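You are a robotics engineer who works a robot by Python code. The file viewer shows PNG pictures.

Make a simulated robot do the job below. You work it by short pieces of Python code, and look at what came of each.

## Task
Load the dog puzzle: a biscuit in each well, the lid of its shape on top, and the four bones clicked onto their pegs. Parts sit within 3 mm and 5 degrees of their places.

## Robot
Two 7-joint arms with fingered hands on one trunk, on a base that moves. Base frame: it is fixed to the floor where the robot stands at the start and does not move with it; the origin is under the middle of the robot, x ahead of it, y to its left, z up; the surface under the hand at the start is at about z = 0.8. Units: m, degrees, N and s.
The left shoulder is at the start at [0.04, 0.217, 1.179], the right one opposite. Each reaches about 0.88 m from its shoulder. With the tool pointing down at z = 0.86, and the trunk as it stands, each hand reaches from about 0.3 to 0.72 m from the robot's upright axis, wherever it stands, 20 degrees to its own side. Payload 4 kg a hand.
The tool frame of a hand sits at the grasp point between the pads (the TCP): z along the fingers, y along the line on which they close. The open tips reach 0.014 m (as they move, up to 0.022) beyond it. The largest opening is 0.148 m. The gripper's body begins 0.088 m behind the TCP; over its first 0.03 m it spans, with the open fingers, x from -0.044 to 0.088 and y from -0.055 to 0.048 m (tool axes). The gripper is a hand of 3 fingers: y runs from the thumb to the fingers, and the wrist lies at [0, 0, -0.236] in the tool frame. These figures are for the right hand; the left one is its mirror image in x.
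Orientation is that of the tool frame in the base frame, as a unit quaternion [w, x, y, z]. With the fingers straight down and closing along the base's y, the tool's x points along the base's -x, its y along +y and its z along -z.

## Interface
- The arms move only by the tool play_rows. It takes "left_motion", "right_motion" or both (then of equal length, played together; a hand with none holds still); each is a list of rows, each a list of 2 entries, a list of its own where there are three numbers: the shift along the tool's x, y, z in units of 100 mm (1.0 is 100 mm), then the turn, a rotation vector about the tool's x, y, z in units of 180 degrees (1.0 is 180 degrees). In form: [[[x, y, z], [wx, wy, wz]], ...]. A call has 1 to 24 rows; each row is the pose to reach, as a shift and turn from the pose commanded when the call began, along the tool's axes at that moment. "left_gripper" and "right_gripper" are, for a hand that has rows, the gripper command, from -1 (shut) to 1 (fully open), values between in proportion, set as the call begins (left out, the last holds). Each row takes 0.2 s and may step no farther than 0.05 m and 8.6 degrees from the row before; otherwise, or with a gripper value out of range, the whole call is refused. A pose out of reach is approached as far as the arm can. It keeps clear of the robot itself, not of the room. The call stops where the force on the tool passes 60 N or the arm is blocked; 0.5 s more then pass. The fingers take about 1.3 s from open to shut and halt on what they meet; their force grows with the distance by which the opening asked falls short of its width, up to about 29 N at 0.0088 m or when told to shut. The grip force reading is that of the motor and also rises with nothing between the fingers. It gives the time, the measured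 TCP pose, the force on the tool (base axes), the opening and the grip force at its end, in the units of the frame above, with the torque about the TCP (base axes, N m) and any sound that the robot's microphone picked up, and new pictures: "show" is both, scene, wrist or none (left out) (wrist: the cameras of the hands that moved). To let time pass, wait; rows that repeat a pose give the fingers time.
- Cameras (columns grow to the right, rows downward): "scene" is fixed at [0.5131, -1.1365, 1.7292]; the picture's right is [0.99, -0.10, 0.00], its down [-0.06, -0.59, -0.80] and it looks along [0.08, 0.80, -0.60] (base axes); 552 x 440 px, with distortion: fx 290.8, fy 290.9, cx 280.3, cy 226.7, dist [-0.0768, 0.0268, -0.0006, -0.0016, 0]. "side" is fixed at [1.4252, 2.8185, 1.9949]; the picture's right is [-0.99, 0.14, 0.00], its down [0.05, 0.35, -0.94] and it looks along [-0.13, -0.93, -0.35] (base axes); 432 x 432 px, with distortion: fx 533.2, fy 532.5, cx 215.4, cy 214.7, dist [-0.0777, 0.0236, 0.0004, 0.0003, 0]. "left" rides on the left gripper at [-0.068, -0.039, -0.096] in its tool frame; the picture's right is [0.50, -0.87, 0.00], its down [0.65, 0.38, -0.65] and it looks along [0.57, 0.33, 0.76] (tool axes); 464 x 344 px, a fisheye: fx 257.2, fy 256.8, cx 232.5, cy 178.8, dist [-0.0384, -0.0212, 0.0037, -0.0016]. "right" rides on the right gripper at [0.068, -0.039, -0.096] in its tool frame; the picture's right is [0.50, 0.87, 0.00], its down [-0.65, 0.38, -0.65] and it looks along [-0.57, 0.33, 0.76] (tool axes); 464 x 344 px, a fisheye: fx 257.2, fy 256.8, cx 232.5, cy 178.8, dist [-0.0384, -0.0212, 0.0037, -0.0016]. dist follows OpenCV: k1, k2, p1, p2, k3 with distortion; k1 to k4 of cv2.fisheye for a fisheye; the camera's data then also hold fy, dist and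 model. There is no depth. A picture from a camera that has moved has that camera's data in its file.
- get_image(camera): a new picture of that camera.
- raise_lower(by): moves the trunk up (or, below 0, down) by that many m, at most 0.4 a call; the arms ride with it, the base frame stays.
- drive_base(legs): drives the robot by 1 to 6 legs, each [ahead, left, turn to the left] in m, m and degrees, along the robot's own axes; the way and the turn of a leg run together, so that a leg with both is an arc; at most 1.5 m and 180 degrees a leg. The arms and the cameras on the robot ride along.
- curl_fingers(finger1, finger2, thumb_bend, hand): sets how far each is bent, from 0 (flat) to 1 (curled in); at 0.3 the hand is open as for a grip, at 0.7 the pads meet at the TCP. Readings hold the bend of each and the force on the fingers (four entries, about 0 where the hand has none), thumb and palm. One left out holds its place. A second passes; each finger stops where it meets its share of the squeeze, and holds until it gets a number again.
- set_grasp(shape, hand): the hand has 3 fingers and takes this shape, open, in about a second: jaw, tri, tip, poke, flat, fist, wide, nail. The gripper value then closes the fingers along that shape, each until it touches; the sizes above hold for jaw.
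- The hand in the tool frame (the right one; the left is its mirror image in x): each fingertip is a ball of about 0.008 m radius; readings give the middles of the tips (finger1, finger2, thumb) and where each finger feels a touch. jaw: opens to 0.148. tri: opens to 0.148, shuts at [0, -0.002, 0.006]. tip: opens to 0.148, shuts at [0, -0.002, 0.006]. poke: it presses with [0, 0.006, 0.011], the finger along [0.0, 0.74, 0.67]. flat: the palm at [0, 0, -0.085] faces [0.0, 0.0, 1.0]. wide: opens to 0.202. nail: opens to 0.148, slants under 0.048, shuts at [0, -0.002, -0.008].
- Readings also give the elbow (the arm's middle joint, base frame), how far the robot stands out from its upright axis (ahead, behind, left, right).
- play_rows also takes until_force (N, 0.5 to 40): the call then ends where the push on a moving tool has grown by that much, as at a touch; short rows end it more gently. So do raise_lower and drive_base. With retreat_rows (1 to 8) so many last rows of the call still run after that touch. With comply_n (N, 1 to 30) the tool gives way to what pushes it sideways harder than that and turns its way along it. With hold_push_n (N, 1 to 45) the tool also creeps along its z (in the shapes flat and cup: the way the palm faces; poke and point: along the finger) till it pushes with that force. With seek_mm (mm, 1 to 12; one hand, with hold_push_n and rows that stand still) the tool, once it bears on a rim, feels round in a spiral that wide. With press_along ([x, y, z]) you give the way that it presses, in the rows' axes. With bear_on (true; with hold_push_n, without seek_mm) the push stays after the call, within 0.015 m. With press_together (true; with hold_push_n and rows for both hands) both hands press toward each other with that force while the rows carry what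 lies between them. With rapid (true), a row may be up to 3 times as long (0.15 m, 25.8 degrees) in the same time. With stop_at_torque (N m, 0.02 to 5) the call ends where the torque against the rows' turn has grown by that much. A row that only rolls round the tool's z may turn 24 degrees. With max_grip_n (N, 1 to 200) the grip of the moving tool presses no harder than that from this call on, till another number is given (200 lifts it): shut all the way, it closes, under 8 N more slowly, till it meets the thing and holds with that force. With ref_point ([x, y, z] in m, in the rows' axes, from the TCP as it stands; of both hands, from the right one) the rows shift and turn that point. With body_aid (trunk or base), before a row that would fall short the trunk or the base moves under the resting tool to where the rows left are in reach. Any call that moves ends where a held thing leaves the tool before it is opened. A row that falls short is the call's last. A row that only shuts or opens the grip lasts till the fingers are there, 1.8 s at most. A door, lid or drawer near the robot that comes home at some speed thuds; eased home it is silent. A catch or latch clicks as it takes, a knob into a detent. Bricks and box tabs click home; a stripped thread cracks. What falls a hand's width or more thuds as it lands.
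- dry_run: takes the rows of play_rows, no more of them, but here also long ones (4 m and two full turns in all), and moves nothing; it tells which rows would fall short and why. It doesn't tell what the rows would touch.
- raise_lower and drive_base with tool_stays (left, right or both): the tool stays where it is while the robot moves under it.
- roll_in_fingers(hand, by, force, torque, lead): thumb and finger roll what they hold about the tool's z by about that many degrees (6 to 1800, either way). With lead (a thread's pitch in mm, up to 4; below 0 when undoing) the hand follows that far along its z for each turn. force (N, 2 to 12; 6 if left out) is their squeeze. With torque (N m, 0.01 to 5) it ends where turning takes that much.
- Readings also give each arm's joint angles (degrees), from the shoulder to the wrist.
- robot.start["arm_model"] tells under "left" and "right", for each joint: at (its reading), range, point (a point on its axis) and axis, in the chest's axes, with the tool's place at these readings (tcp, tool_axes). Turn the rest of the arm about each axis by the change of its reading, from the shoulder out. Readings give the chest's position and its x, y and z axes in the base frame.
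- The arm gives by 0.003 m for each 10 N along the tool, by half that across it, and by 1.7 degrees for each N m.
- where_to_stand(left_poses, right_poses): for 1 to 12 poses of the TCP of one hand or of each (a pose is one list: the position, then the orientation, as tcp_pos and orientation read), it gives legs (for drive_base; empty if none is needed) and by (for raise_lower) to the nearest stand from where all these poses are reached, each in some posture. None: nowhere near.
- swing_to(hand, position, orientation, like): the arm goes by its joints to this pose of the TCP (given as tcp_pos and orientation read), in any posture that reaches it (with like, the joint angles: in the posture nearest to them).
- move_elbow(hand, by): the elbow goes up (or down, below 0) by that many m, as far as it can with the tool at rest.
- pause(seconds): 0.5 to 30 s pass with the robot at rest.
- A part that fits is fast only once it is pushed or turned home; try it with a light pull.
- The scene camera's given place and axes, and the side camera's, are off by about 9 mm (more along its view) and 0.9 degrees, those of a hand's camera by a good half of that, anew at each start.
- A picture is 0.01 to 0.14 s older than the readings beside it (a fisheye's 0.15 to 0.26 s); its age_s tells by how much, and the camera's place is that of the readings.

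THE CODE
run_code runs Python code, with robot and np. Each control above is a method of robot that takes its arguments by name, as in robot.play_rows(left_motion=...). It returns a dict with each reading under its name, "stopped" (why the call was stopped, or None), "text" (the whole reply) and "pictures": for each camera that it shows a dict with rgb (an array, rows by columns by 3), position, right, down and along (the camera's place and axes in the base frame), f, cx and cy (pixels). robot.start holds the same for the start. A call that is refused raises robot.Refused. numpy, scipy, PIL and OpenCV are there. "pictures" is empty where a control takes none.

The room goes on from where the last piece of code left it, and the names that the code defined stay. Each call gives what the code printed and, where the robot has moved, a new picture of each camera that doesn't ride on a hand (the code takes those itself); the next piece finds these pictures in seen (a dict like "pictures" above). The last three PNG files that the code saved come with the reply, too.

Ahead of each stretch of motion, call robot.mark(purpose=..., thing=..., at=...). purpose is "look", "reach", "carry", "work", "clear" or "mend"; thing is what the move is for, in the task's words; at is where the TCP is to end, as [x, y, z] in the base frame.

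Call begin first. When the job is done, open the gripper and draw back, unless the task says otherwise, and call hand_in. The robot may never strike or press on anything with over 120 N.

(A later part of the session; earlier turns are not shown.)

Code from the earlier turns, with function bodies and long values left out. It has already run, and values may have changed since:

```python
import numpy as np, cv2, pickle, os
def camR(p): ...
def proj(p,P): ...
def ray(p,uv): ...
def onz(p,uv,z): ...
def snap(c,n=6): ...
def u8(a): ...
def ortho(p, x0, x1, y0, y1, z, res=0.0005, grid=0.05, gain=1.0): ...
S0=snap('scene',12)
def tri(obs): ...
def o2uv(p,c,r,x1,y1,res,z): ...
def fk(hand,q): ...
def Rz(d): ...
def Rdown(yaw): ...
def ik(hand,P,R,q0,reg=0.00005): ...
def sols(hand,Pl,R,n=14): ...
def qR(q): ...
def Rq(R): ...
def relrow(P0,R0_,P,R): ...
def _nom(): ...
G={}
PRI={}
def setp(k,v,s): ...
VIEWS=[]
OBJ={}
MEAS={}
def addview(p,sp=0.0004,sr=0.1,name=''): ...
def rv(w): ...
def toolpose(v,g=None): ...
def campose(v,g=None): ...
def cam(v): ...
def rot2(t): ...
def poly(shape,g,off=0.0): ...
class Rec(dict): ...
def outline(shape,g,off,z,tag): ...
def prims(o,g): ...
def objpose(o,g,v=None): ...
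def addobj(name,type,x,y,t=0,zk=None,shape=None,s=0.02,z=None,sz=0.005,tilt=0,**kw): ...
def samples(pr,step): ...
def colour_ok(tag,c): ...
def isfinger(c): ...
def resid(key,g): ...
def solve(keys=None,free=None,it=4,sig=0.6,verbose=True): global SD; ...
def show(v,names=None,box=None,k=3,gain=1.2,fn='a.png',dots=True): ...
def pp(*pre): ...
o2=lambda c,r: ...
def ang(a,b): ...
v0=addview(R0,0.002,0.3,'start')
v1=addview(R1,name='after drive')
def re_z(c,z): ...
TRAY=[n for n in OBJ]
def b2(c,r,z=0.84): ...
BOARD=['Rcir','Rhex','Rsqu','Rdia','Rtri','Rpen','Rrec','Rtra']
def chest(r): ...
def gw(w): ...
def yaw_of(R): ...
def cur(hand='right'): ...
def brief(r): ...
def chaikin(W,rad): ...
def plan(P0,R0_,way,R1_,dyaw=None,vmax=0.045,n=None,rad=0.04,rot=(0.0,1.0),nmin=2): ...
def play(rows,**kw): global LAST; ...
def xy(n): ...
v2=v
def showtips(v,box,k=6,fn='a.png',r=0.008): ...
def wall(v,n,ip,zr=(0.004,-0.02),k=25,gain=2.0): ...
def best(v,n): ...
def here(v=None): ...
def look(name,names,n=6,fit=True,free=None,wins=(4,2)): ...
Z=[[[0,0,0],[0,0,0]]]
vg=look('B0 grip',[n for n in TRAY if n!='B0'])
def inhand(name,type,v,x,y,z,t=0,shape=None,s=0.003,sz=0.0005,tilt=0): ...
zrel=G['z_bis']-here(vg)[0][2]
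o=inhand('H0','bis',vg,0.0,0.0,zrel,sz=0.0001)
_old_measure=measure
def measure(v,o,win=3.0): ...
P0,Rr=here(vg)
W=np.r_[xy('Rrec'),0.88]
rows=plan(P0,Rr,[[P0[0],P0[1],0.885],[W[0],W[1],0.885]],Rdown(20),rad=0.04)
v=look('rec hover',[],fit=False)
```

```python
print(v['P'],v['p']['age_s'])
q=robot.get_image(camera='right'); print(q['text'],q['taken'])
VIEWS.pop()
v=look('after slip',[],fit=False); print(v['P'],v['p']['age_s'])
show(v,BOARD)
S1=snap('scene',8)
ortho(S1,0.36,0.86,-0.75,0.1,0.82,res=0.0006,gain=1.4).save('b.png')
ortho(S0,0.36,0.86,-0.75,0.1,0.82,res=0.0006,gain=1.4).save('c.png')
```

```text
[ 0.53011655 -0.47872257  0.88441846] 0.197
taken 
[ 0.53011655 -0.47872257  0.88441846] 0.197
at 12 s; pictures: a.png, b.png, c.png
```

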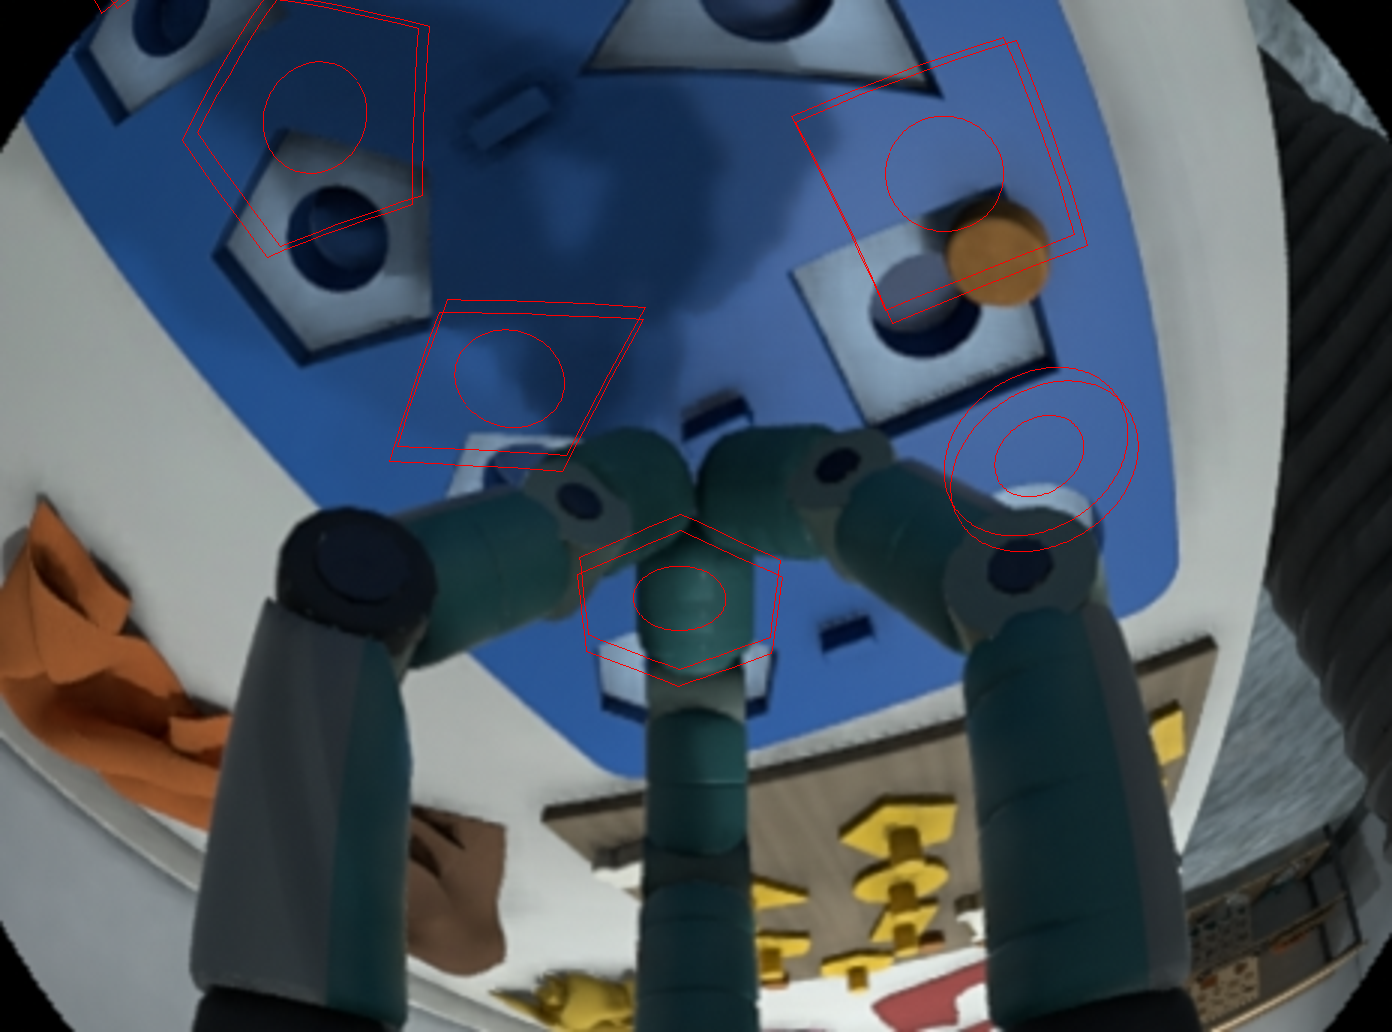

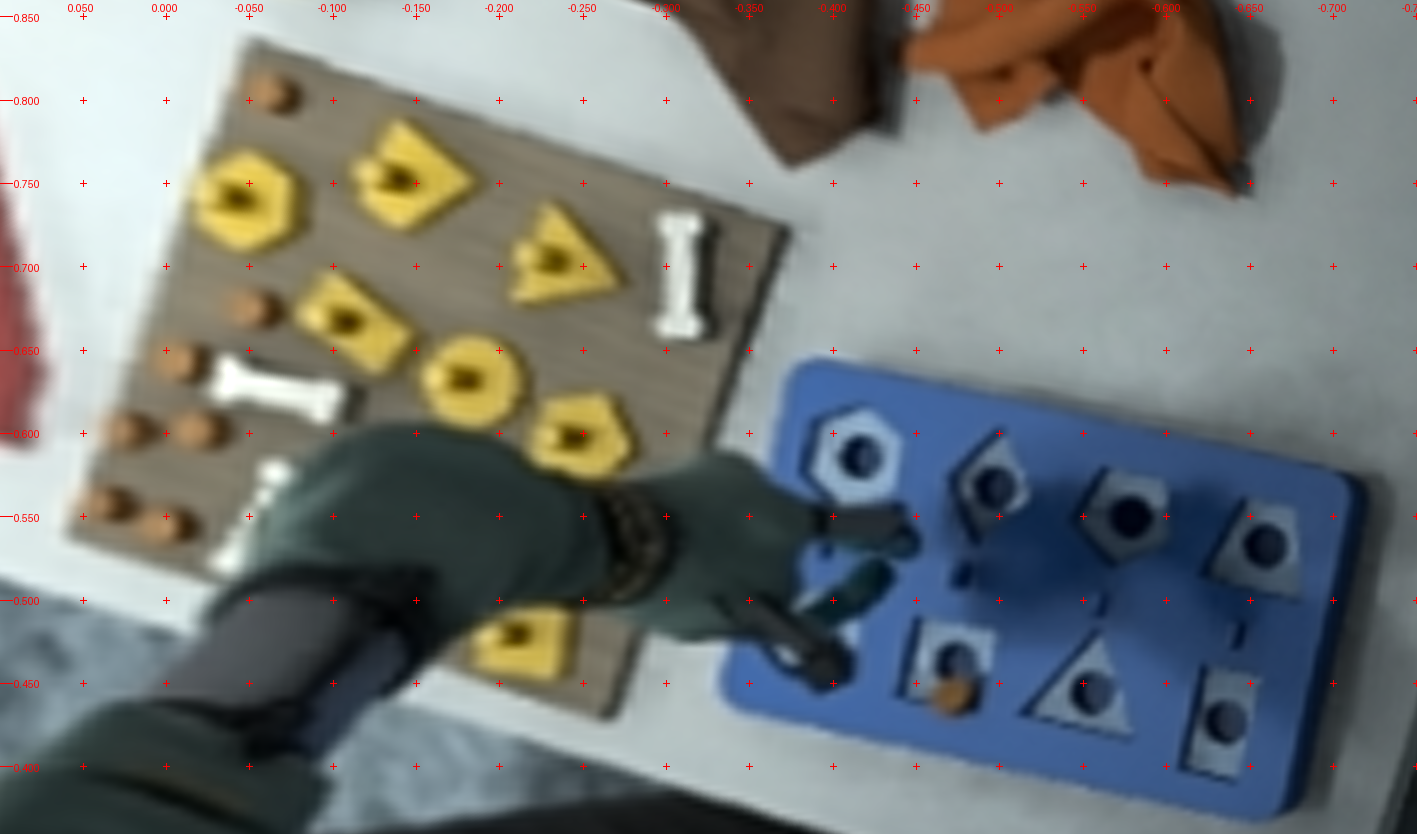

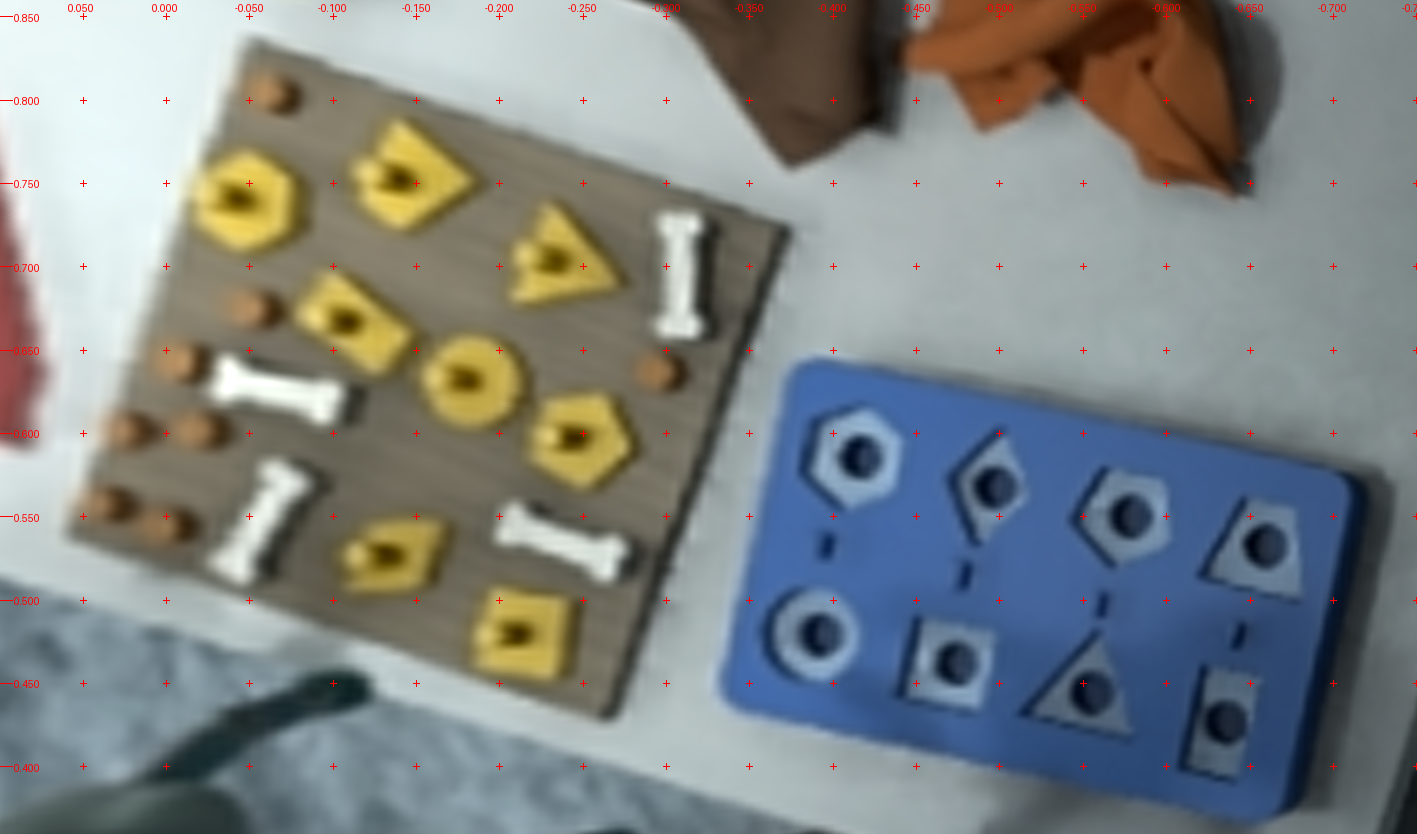

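```python
robot.mark(purpose='mend',thing='biscuit',at=[0.53,-0.48,0.884])
LAST=robot.pause(seconds=0.5); brief(LAST)
VIEWS.pop()
v=look('after slip',[],fit=False); print(v['P'],v['p']['age_s'])
show(v,BOARD)
```

```text
stopped None; time_s 12.9; tcp_pos [0.5292, -0.4777, 0.8853]; ft_force [0.3, 0.1, 0.3]; moment [0.01, 0.0, 0.0]; width 0.0; gripper_force 9.0; finger forces [0.1, 0.0, 0.0, 0.0, 0.0, 0.0]; fingertips [[0.0069, 0.0039, 0.0069], [-0.0069, 0.0041, 0.0069], [0.0, -0.0069, 0.0066]]; joint angles [-0.3, 117.4, -43.4, 118.7, -92.2, 46.7, 88.5]; yaw 20.28 chest z 1.1785
   > left_mean force: [-0.02, 0.0, 0.12]
   > right_mean force: [0.44, 0.35, -0.47]
[ 0.52954176 -0.47678662  0.88332111] 0.209
at 13 s; pictures: scene, side, a.png
```

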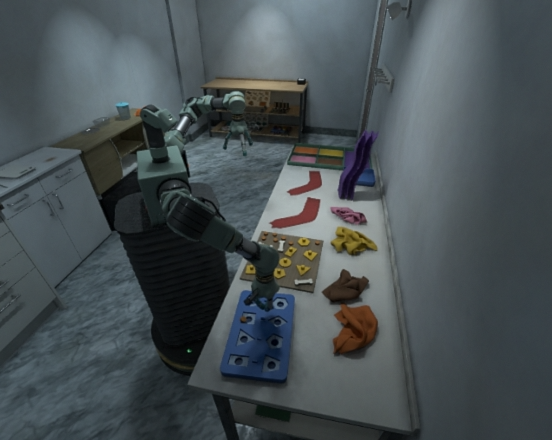

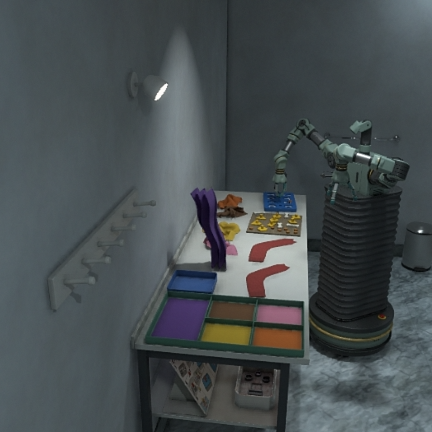

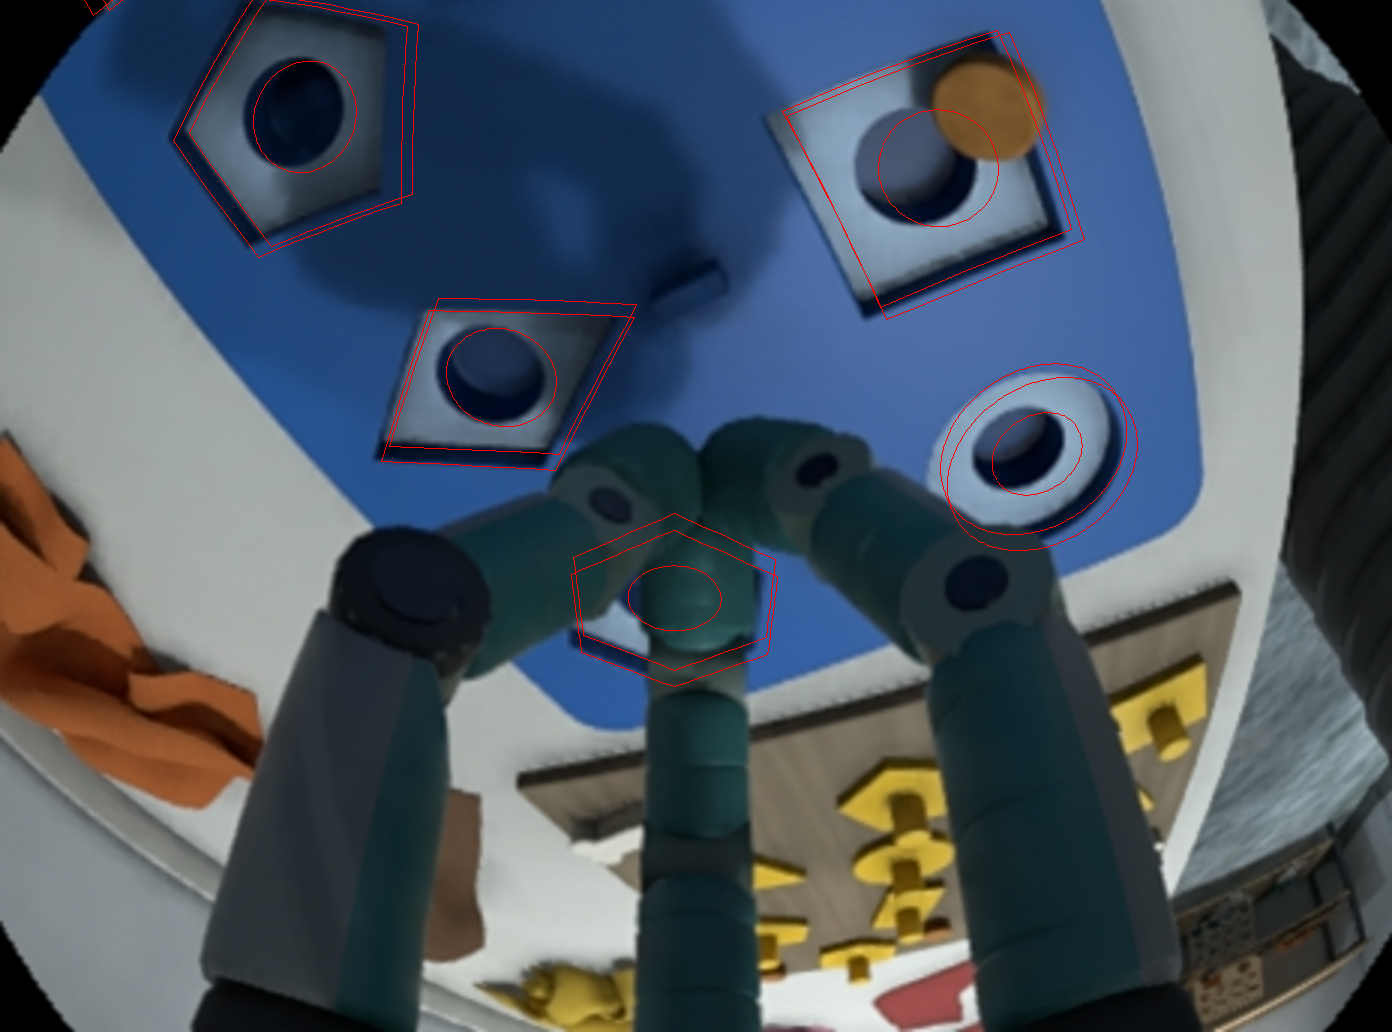

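```python
va=v
for n in BOARD:
    G[n+'.x']+=0.002; G[n+'.y']-=0.001
for win in (8,6,4,2):
    for n in BOARD: measure(va,OBJ[n],win)
    solve([k for k in MEAS if k[1] in BOARD],free=lambda u:u[0]=='R' or u.startswith(('v0_','v%d_'%va['id'],'z_board','clr','rec_d','well')))
for n in ['Lsqu','Lpen']: print(measure(va,OBJ[n],3))
for n in BOARD:
    measure(va,OBJ[n],2)
    if n!='Rpen': measure(v0,OBJ[n],2)
solve()
pp('R','z_','clr','rec_d','well','m','v0','v%d'%va['id'])
c=onz(cam(va),np.array([988/3-.5,110/3-.5]),G['z_board']+0.006); print(c)
o=addobj('BX','bis',c[0],c[1],0,None,z=c[2],sz=0.002,tilt=20)
for win in (5,3,2):
    measure(va,o,win); solve([(va['id'],'BX')],free=lambda u:u.startswith('BX'))
pp('BX')
show(va,BOARD+['BX'],(190,0,390,130),7)
ortho(cam(va),0.42,0.60,-0.60,-0.38,G['z_board'],res=0.0002,grid=0.02,gain=1.5).save('b.png')
```

```text
n 1781 median|r| 0.125 >1px 0.021
n 1772 median|r| 0.115 >1px 0.019
n 1771 median|r| 0.115 >1px 0.015
n 1753 median|r| 0.112 >1px 0.003
92
63
n 8720 median|r| 0.105 >1px 0.008
m0=0.44(0.64)  m3=-0.08(0.07)  m1=-0.88(0.60)  m4=0.18(0.07)  m2=4.24(0.56)  m5=-0.11(0.20)  rec_d=6.36(0.15)  well_r=13.28(0.05)  clr_cir=0.34(0.10)  clr_hex=0.79(0.16)  clr_squ=0.50(0.08)  clr_tri=0.38(0.14)  clr_pen=0.44(0.09)  clr_dia=0.33(0.08)  clr_rec=0.50(0.18)  clr_tra=0.42(0.22)  z_lid=817.21(0.37)  z_bis=821.15(0.34)  z_bone=823.74(0.37)  z_board=827.15(0.52)  v0_0=1.32(0.70)  v0_3=0.03(0.08)  v0_1=-0.11(0.84)  v0_4=0.05(0.09)  v0_2=-1.11(0.63)  v0_5=0.02(0.08)  Rcir.x=481.85(0.74)  Rcir.y=-403.25(0.79)  Rcir.t=-0.00(0.06)  Rhex.x=586.31(0.72)  Rhex.y=-424.53(0.71)  Rhex.t=-11.29(0.90)  Rsqu.x=465.86(0.84)  Rsqu.y=-482.58(0.85)  Rsqu.t=-56.37(0.26)  Rdia.x=570.25(0.81)  Rdia.y=-503.82(0.79)  Rdia.t=-11.06(0.26)  Rtri.x=449.81(1.01)  Rtri.y=-562.18(1.00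)  Rtri.t=-11.20(0.41)  Rrec.x=433.95(1.22)  Rrec.y=-641.39(1.19)  Rrec.t=-11.51(0.67)  Rpen.x=554.26(0.97)  Rpen.y=-582.94(0.95)  Rpen.t=168.35(0.35)  Rtra.x=538.66(1.20)  Rtra.y=-662.40(1.18)  Rtra.t=-11.30(0.70)  v6_0=-0.16(0.53)  v6_3=0.08(0.09)  v6_1=0.06(0.51)  v6_4=-0.06(0.08)  v6_2=0.65(0.38)  v6_5=-0.01(0.08)  
[ 0.44784889 -0.48917025  0.8331511 ]
n 83 median|r| 0.362 >1px 0.169
n 87 median|r| 0.35 >1px 0.103
n 84 median|r| 0.334 >1px 0.06
BX.x=449.04(0.18)  BX.y=-491.87(0.29)  BX.t=0.00(0.06)  BX.z=841.35(0.84)  BX.rx=0.67(1.89)  BX.ry=8.68(2.19)
at 13 s; pictures: a.png, b.png
```

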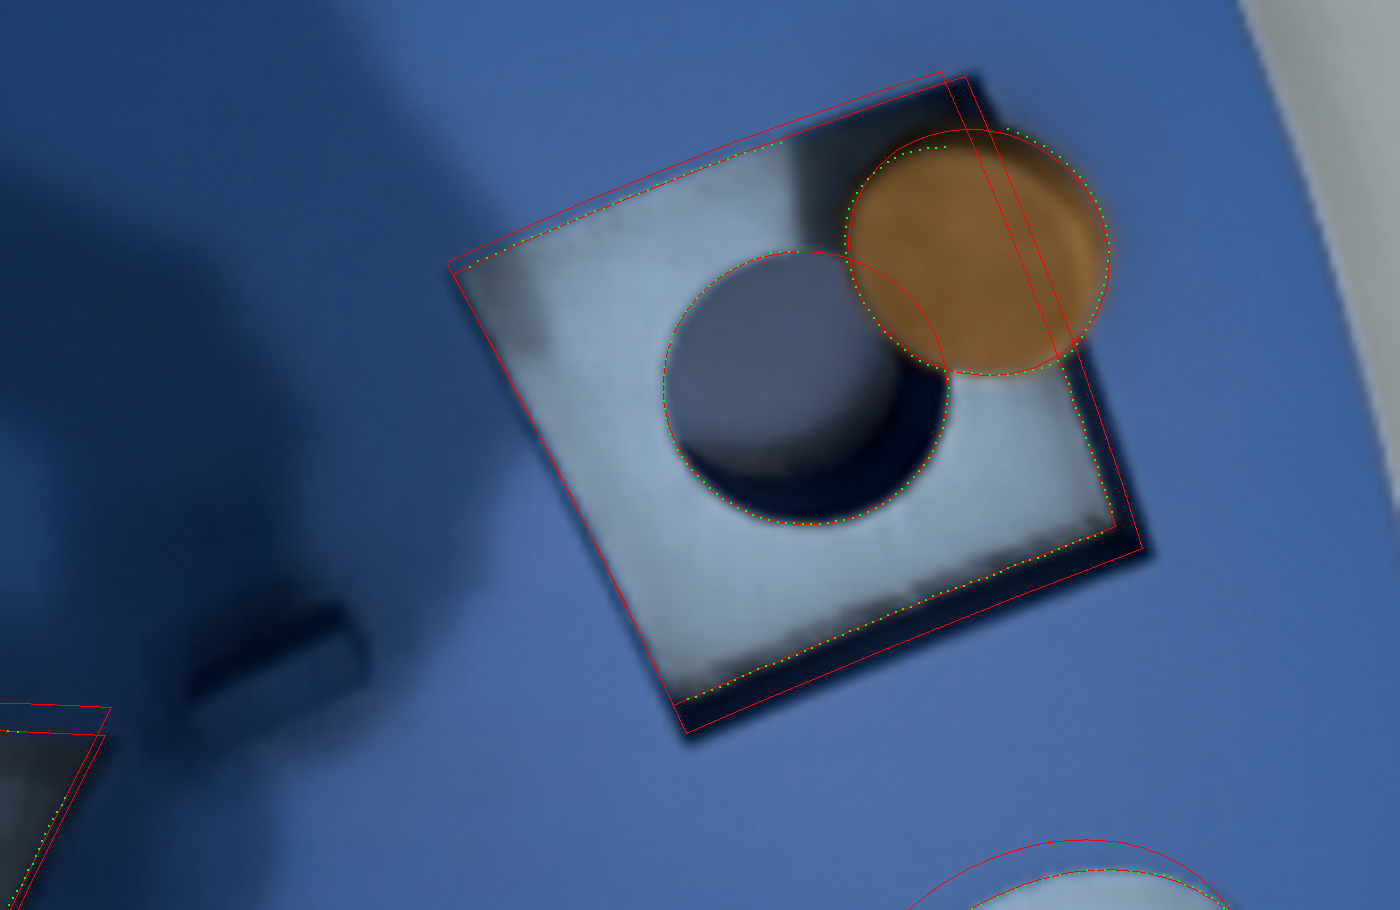

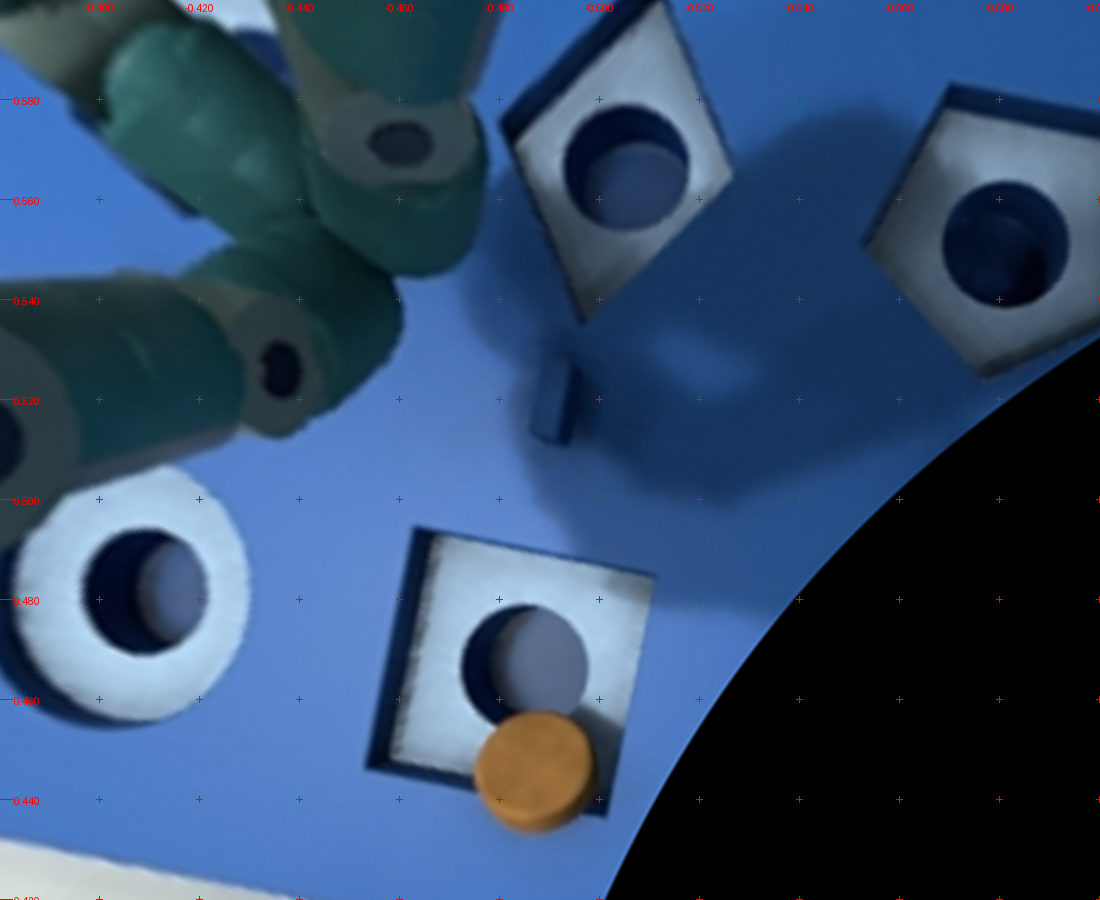

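```python
setp('BX.z',0.8343,0.001); setp('BX.ry',np.radians(23),0.1); setp('BX.rx',np.radians(4.5),0.1)
G['BX.x'],G['BX.y']=onz(cam(va),np.array([190+972/7-.5,260/7-.5]),0.8343)[:2]
keep=va['Rr']; va['Rr']=va['p']['rgb']@np.array([0.9,0.3,0.0])
for win in (3,2,1.5):
    _old_measure(va,OBJ['BX'],win); solve([(va['id'],'BX')],free=lambda u:u.startswith('BX'))
va['Rr']=keep
pp('BX')
show(va,['Rsqu','BX'],(280,0,370,90),12,fn='b.png')
robot.mark(purpose='mend',thing='biscuit',at=[0.449,-0.488,0.88])
LAST=robot.set_grasp(shape='nail',hand='right'); brief(LAST)
P0,Rr=here(va)
rows=plan(P0,Rr,[[0.449,-0.488,0.88]],Rdown(-5),n=6)
print(robot.dry_run(right_motion=rows)['text'])
```

```text
n 76 median|r| 0.168 >1px 0.026
n 76 median|r| 0.165 >1px 0.026
n 76 median|r| 0.166 >1px 0.026
BX.x=448.68(0.17)  BX.y=-488.91(0.24)  BX.t=0.00(0.06)  BX.z=834.11(0.69)  BX.rx=8.53(2.06)  BX.ry=31.17(1.58)  
stopped None; time_s 13.9; tcp_pos [0.5297, -0.4778, 0.8839]; ft_force [-1.0, -0.1, 0.5]; moment [0.0, 0.0, -0.01]; width 0.1394; gripper_force 0.1; finger forces [0.0, 0.1, 0.0, 0.1, 0.0, 0.0]; fingertips [[0.0678, 0.0392, 0.0063], [-0.0662, 0.0383, 0.0086], [0.0001, -0.0771, 0.008]]; joint angles [-0.4, 117.4, -43.4, 118.7, -92.2, 46.7, 88.5]; yaw 20.15 chest z 1.1797
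every row is in reach
right fingertips at the last pose, as now bent (base frame): [[0.383, -0.442, 0.874], [0.523, -0.454, 0.873], [0.442, -0.572, 0.874]]
at 14 s; pictures: scene, side, b.png
```

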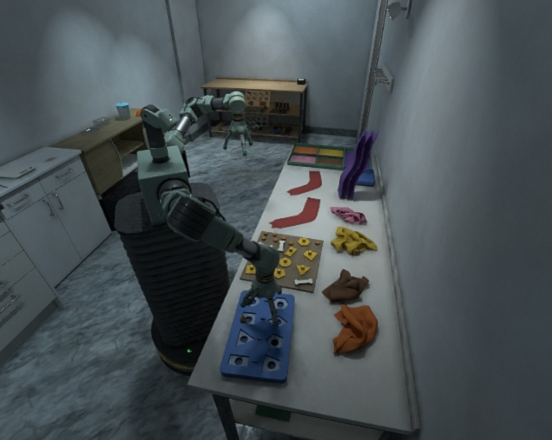

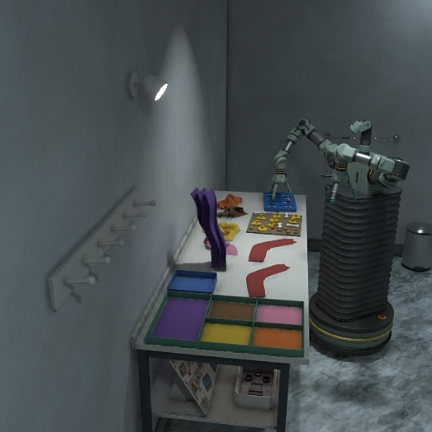

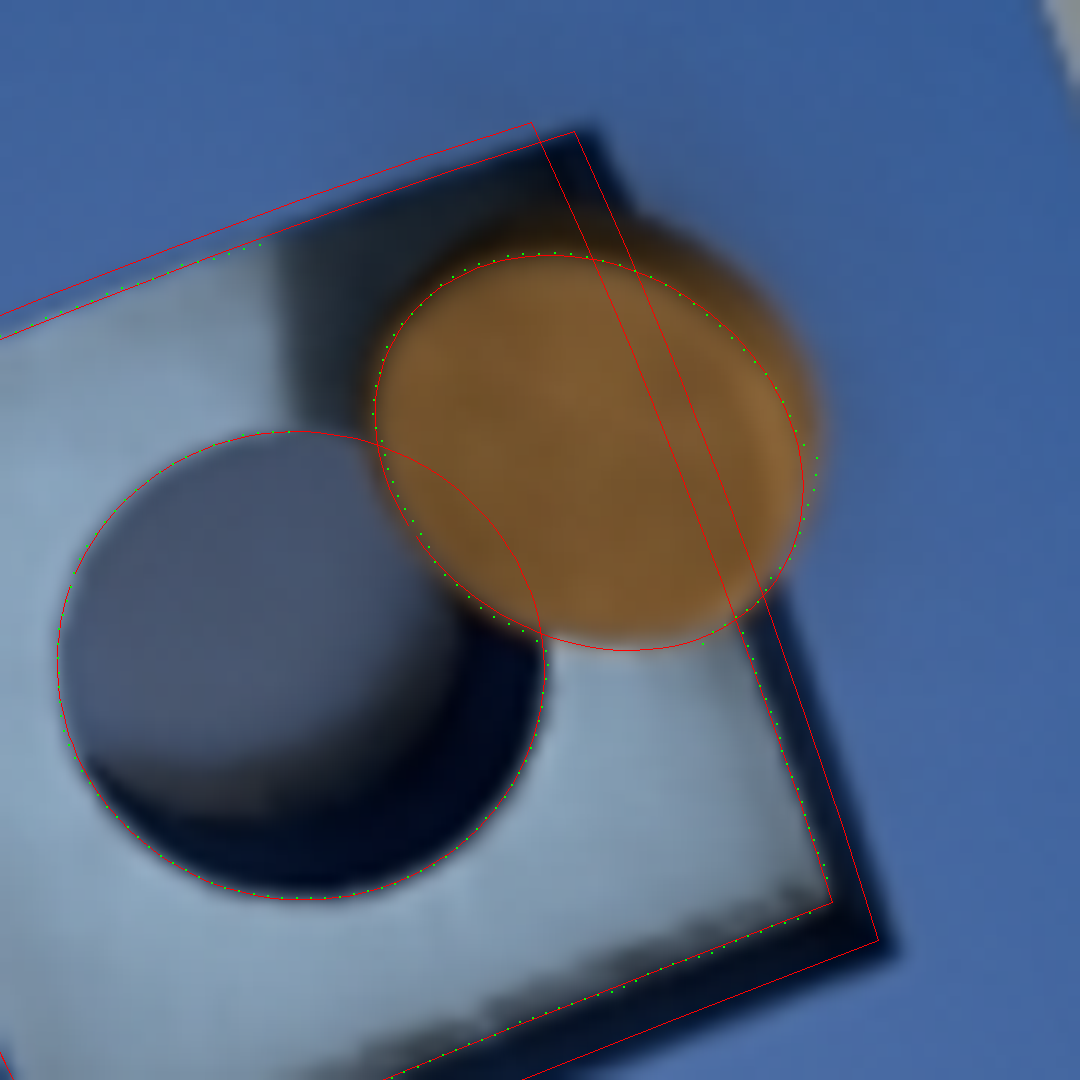

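```python
rows=plan(P0,Rr,[[0.452,-0.489,0.872]],Rdown(-12),n=7)
r=play(rows,right_gripper=gw(0.034))
v=look('over fallen',BOARD); print(here()[0])
show(v,BOARD+['BX'],gain=1.6)
showtips(v,(130,80,340,250),7,'b.png')
```

```text
stopped None; time_s 16.1; tcp_pos [0.4524, -0.4896, 0.872]; ft_force [0.1, 0.3, -0.2]; moment [0.01, -0.01, 0.05]; width 0.048; gripper_force 0.1; finger forces [0.1, 0.1, 0.1, 0.0, 0.1, 0.0]; fingertips [[0.0226, 0.0128, -0.008], [-0.0241, 0.014, -0.0087], [-0.0001, -0.0324, -0.0062]]; joint angles [7.9, 121.9, -63.1, 128.9, -101.9, 34.4, 130.4]; yaw -11.71 chest z 1.1797
   > right joints allow a turn about the tool's z of: [50.0, -360.0]
n 1148 median|r| 0.141 >1px 0.002
[ 0.45431209 -0.48796998  0.87238188]
at 16 s; pictures: scene, side, a.png, b.png
```

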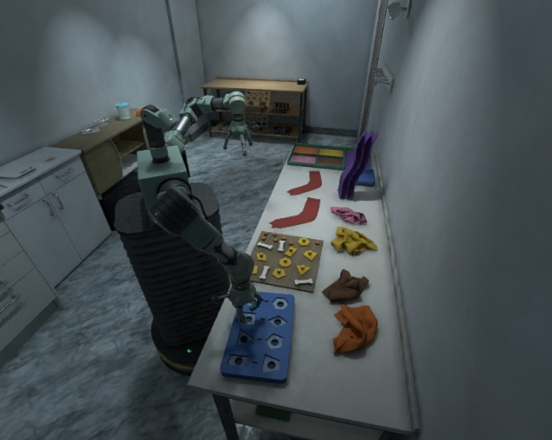

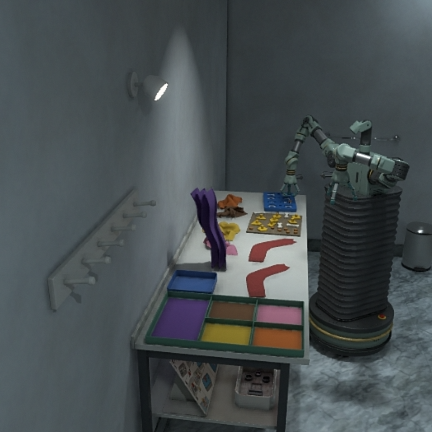

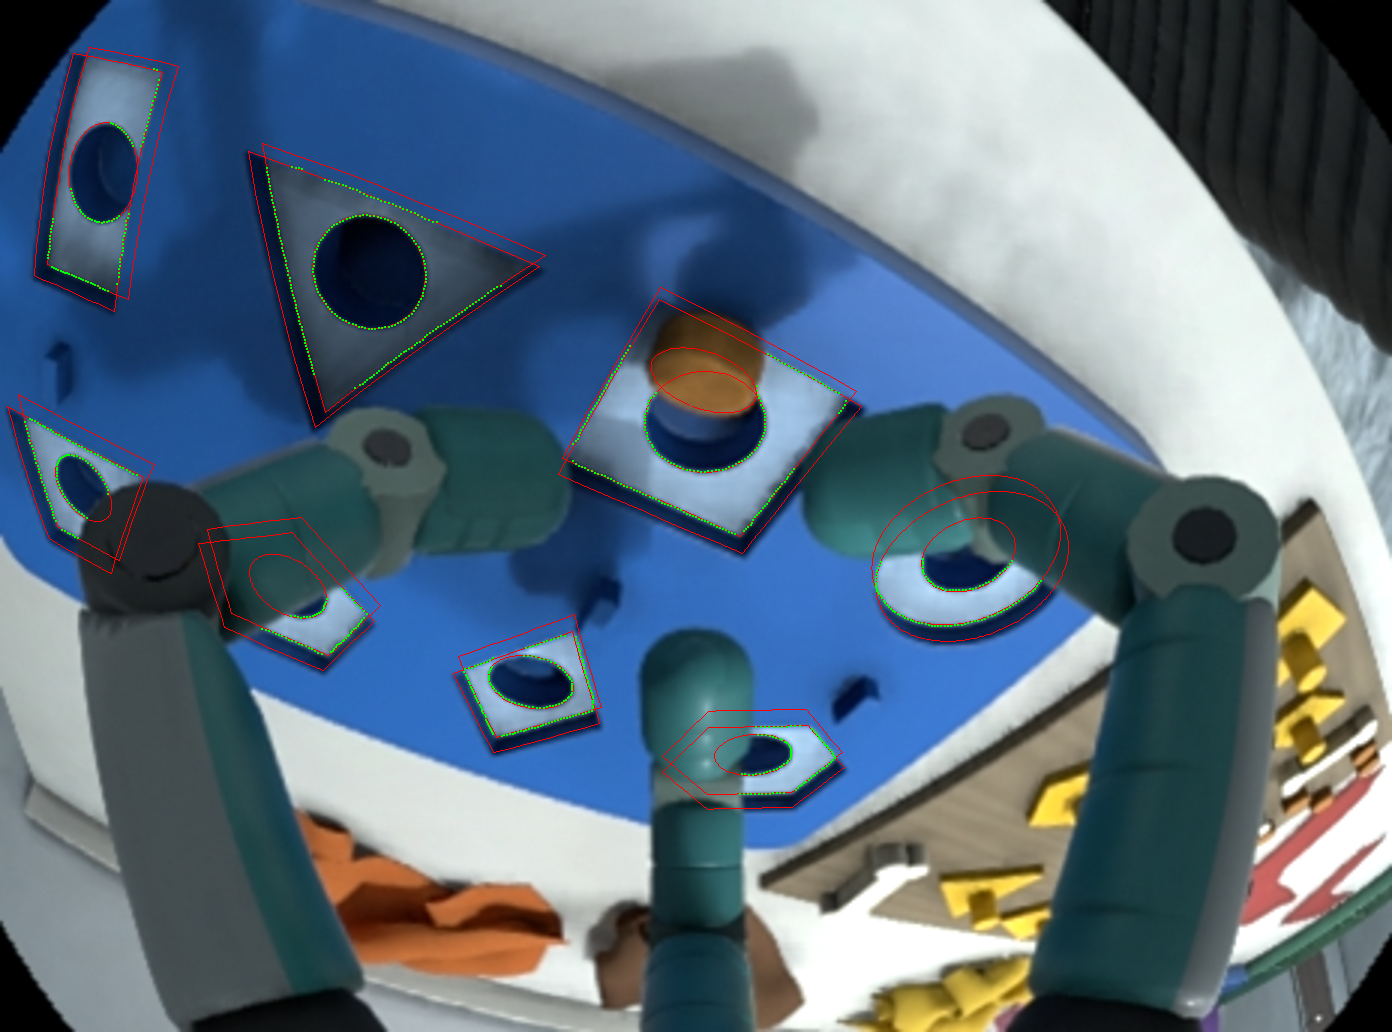

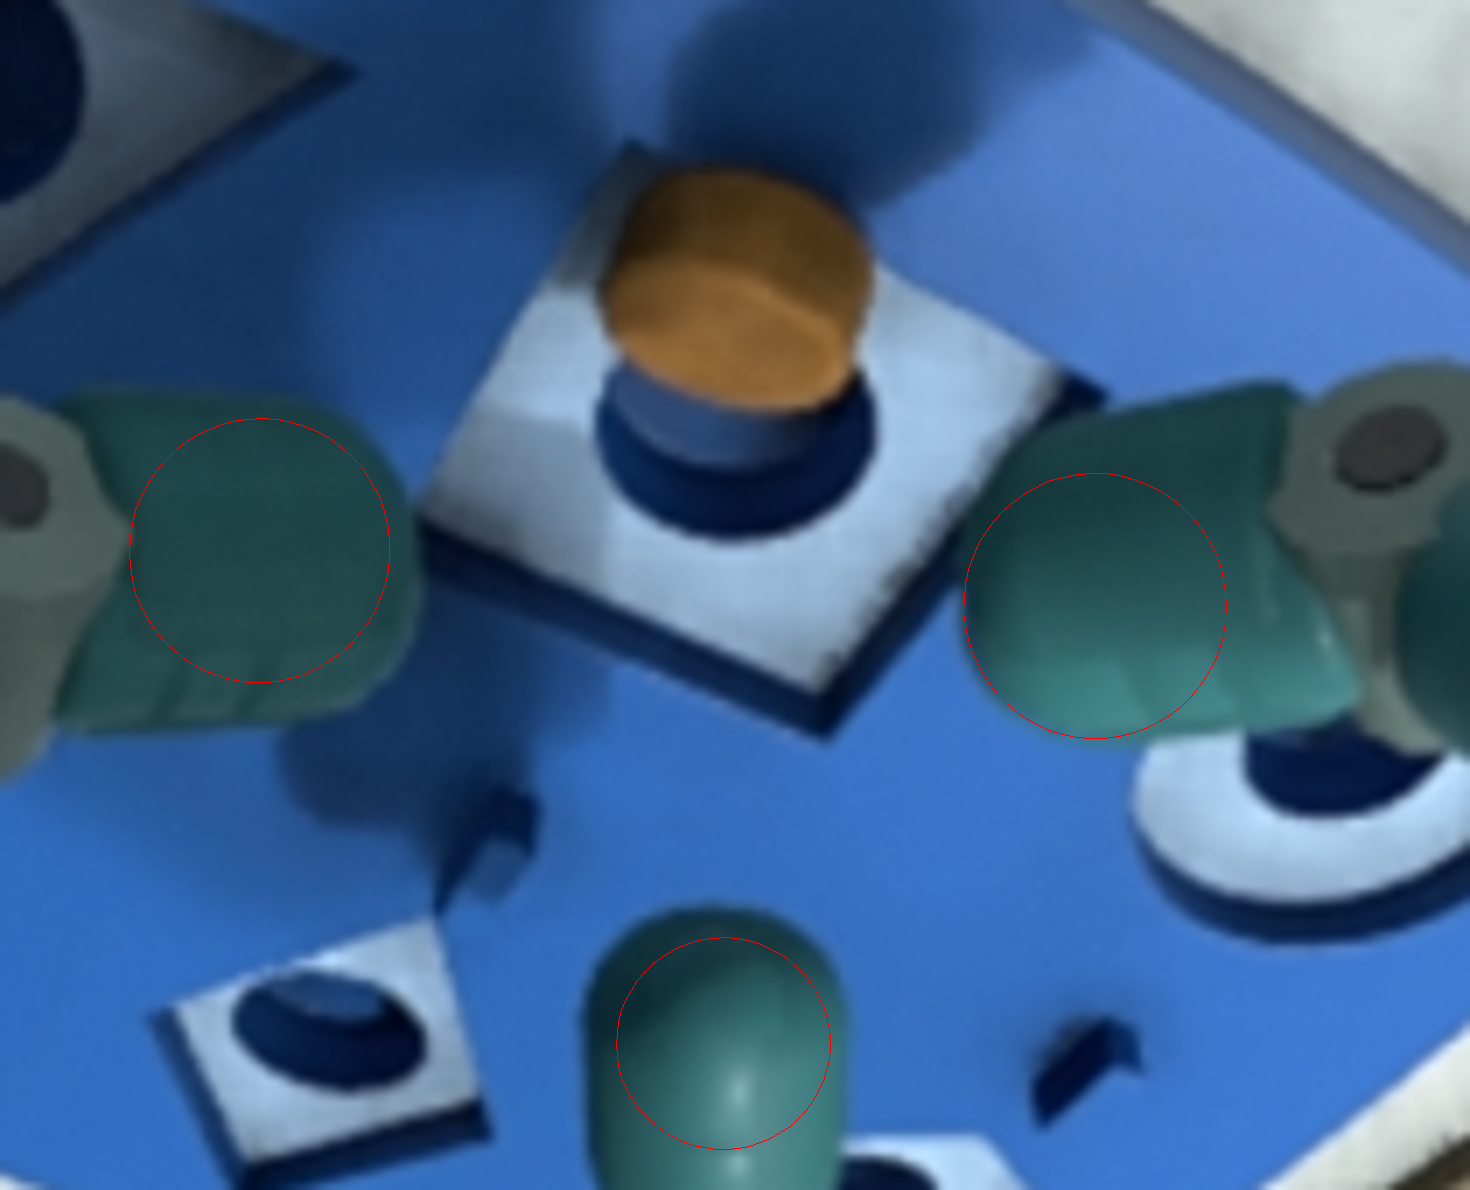

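```python
vb=v
def toolray(v,uv):
    p=cam(v); P,R=toolpose(v); return R.T@(p['position']-P),R.T@ray(p,np.array(uv,float))
def onplane(v,uv,n,d):
    C,V=toolray(v,uv); return C+V*(d-C@n)/(V@n)
f=lambda c,r:(c/3-0.33,r/3-0.33)
for name,vv,d1,p1,d2,p2 in [('open',v1,(200,348),(155,545),(1187,343),(1240,535)),('jaw32',v2,(492,462),(272,545),(926,428),(1098,545)),('shut',va,(610,504),(415,585),(817,468),(976,582)),('nail',vb,(387,447),(150,538),(986,433),(1204,535))]:
    n1=np.array([0.5,-0.866,0]); e1=np.array([0.866,0.5,0]); n2=np.array([1.,0,0]); e2=np.array([0,-1.,0])
    out=[]
    for uv,n,e,d in [(d1,n1,e1,0.009),(p1,n1,e1,0.010),(d2,n2,e2,0.009),(p2,n2,e2,0.010)]:
        X=onplane(vv,f(*uv),n,d); out.append((round(X@e*1000,1),round(X[2]*1000,1)))
    t=vv['tips']; print(name,out,'tips',(t[0]@e1*1000).round(1),t[0,2]*1000,(t[2]@e2*1000).round(1),t[2,2]*1000)
keep=vb['Rr']; vb['Rr']=vb['p']['rgb']@np.array([0.9,0.3,0.0])
for n in BOARD: measure(vb,OBJ[n],2)
solve()
pp('R','z_','clr','rec_d','well','m','v7')
show(vb,['Rsqu','BX'],(180,85,300,195),10,gain=1.8)
```

```text
open [(np.float64(1759.9), np.float64(-1919.1)), (np.float64(-431.1), np.float64(230.8)), (np.float64(1778.4), np.float64(-1971.1)), (np.float64(-476.7), np.float64(267.7))] tips 81.6 5.8 81.6 6.8
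jaw32 [(np.float64(-47.0), np.float64(42.5)), (np.float64(-155.9), np.float64(75.6)), (np.float64(-61.7), np.float64(68.4)), (np.float64(-131.7), np.float64(61.8))] tips 23.2 4.7 24.6 5.7
shut [(np.float64(-11.4), np.float64(4.9)), (np.float64(-57.2), np.float64(8.2)), (np.float64(-19.5), np.float64(20.6)), (np.float64(-55.3), np.float64(8.0))] tips 7.9 6.8999999999999995 6.9 6.6
nail [(np.float64(-105.1), np.float64(93.5)), (np.float64(-487.1), np.float64(270.7)), (np.float64(-94.5), np.float64(92.7)), (np.float64(-315.6), np.float64(173.7))] tips 26.0 -8.0 32.4 -6.2
n 9940 median|r| 0.105 >1px 0.008
m0=1.16(0.59)  m3=-0.09(0.07)  m1=-0.61(0.54)  m4=0.17(0.07)  m2=3.69(0.51)  m5=-0.01(0.16)  rec_d=6.57(0.10)  well_r=13.36(0.04)  clr_cir=0.45(0.09)  clr_hex=0.88(0.14)  clr_squ=0.58(0.07)  clr_tri=0.38(0.07)  clr_pen=0.48(0.08)  clr_dia=0.45(0.08)  clr_rec=0.46(0.12)  clr_tra=0.40(0.17)  z_lid=817.10(0.36)  z_bis=821.08(0.33)  z_bone=823.65(0.36)  z_board=826.99(0.46)  Rcir.x=480.55(0.61)  Rcir.y=-403.16(0.61)  Rcir.t=0.00(0.06)  Rhex.x=585.55(0.66)  Rhex.y=-424.74(0.64)  Rhex.t=-11.75(0.66)  Rsqu.x=464.35(0.68)  Rsqu.y=-482.97(0.65)  Rsqu.t=-56.54(0.20)  Rdia.x=569.30(0.72)  Rdia.y=-504.40(0.68)  Rdia.t=-11.37(0.21)  Rtri.x=448.16(0.80)  Rtri.y=-562.63(0.76)  Rtri.t=-11.34(0.21)  Rrec.x=432.08(0.96)  Rrec.y=-642.22(0.92)  Rrec.t=-11.50(0.31)  Rpen.x=553.14(0.84)  Rpen.y=-584.06(0.79)  Rpen.t=168.15(0.32)  Rtra.x=537.29(0.99)  Rtra.y=-663.45(0.96)  Rtra.t=-11.50(0.41)  v7_0=1.13(0.46)  v7_3=0.01(0.07)  v7_1=0.78(0.46)  v7_4=-0.01(0.08)  v7_2=0.19(0.32)  v7_5=-0.08(0.07)
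at 16 s; pictures: a.png
```

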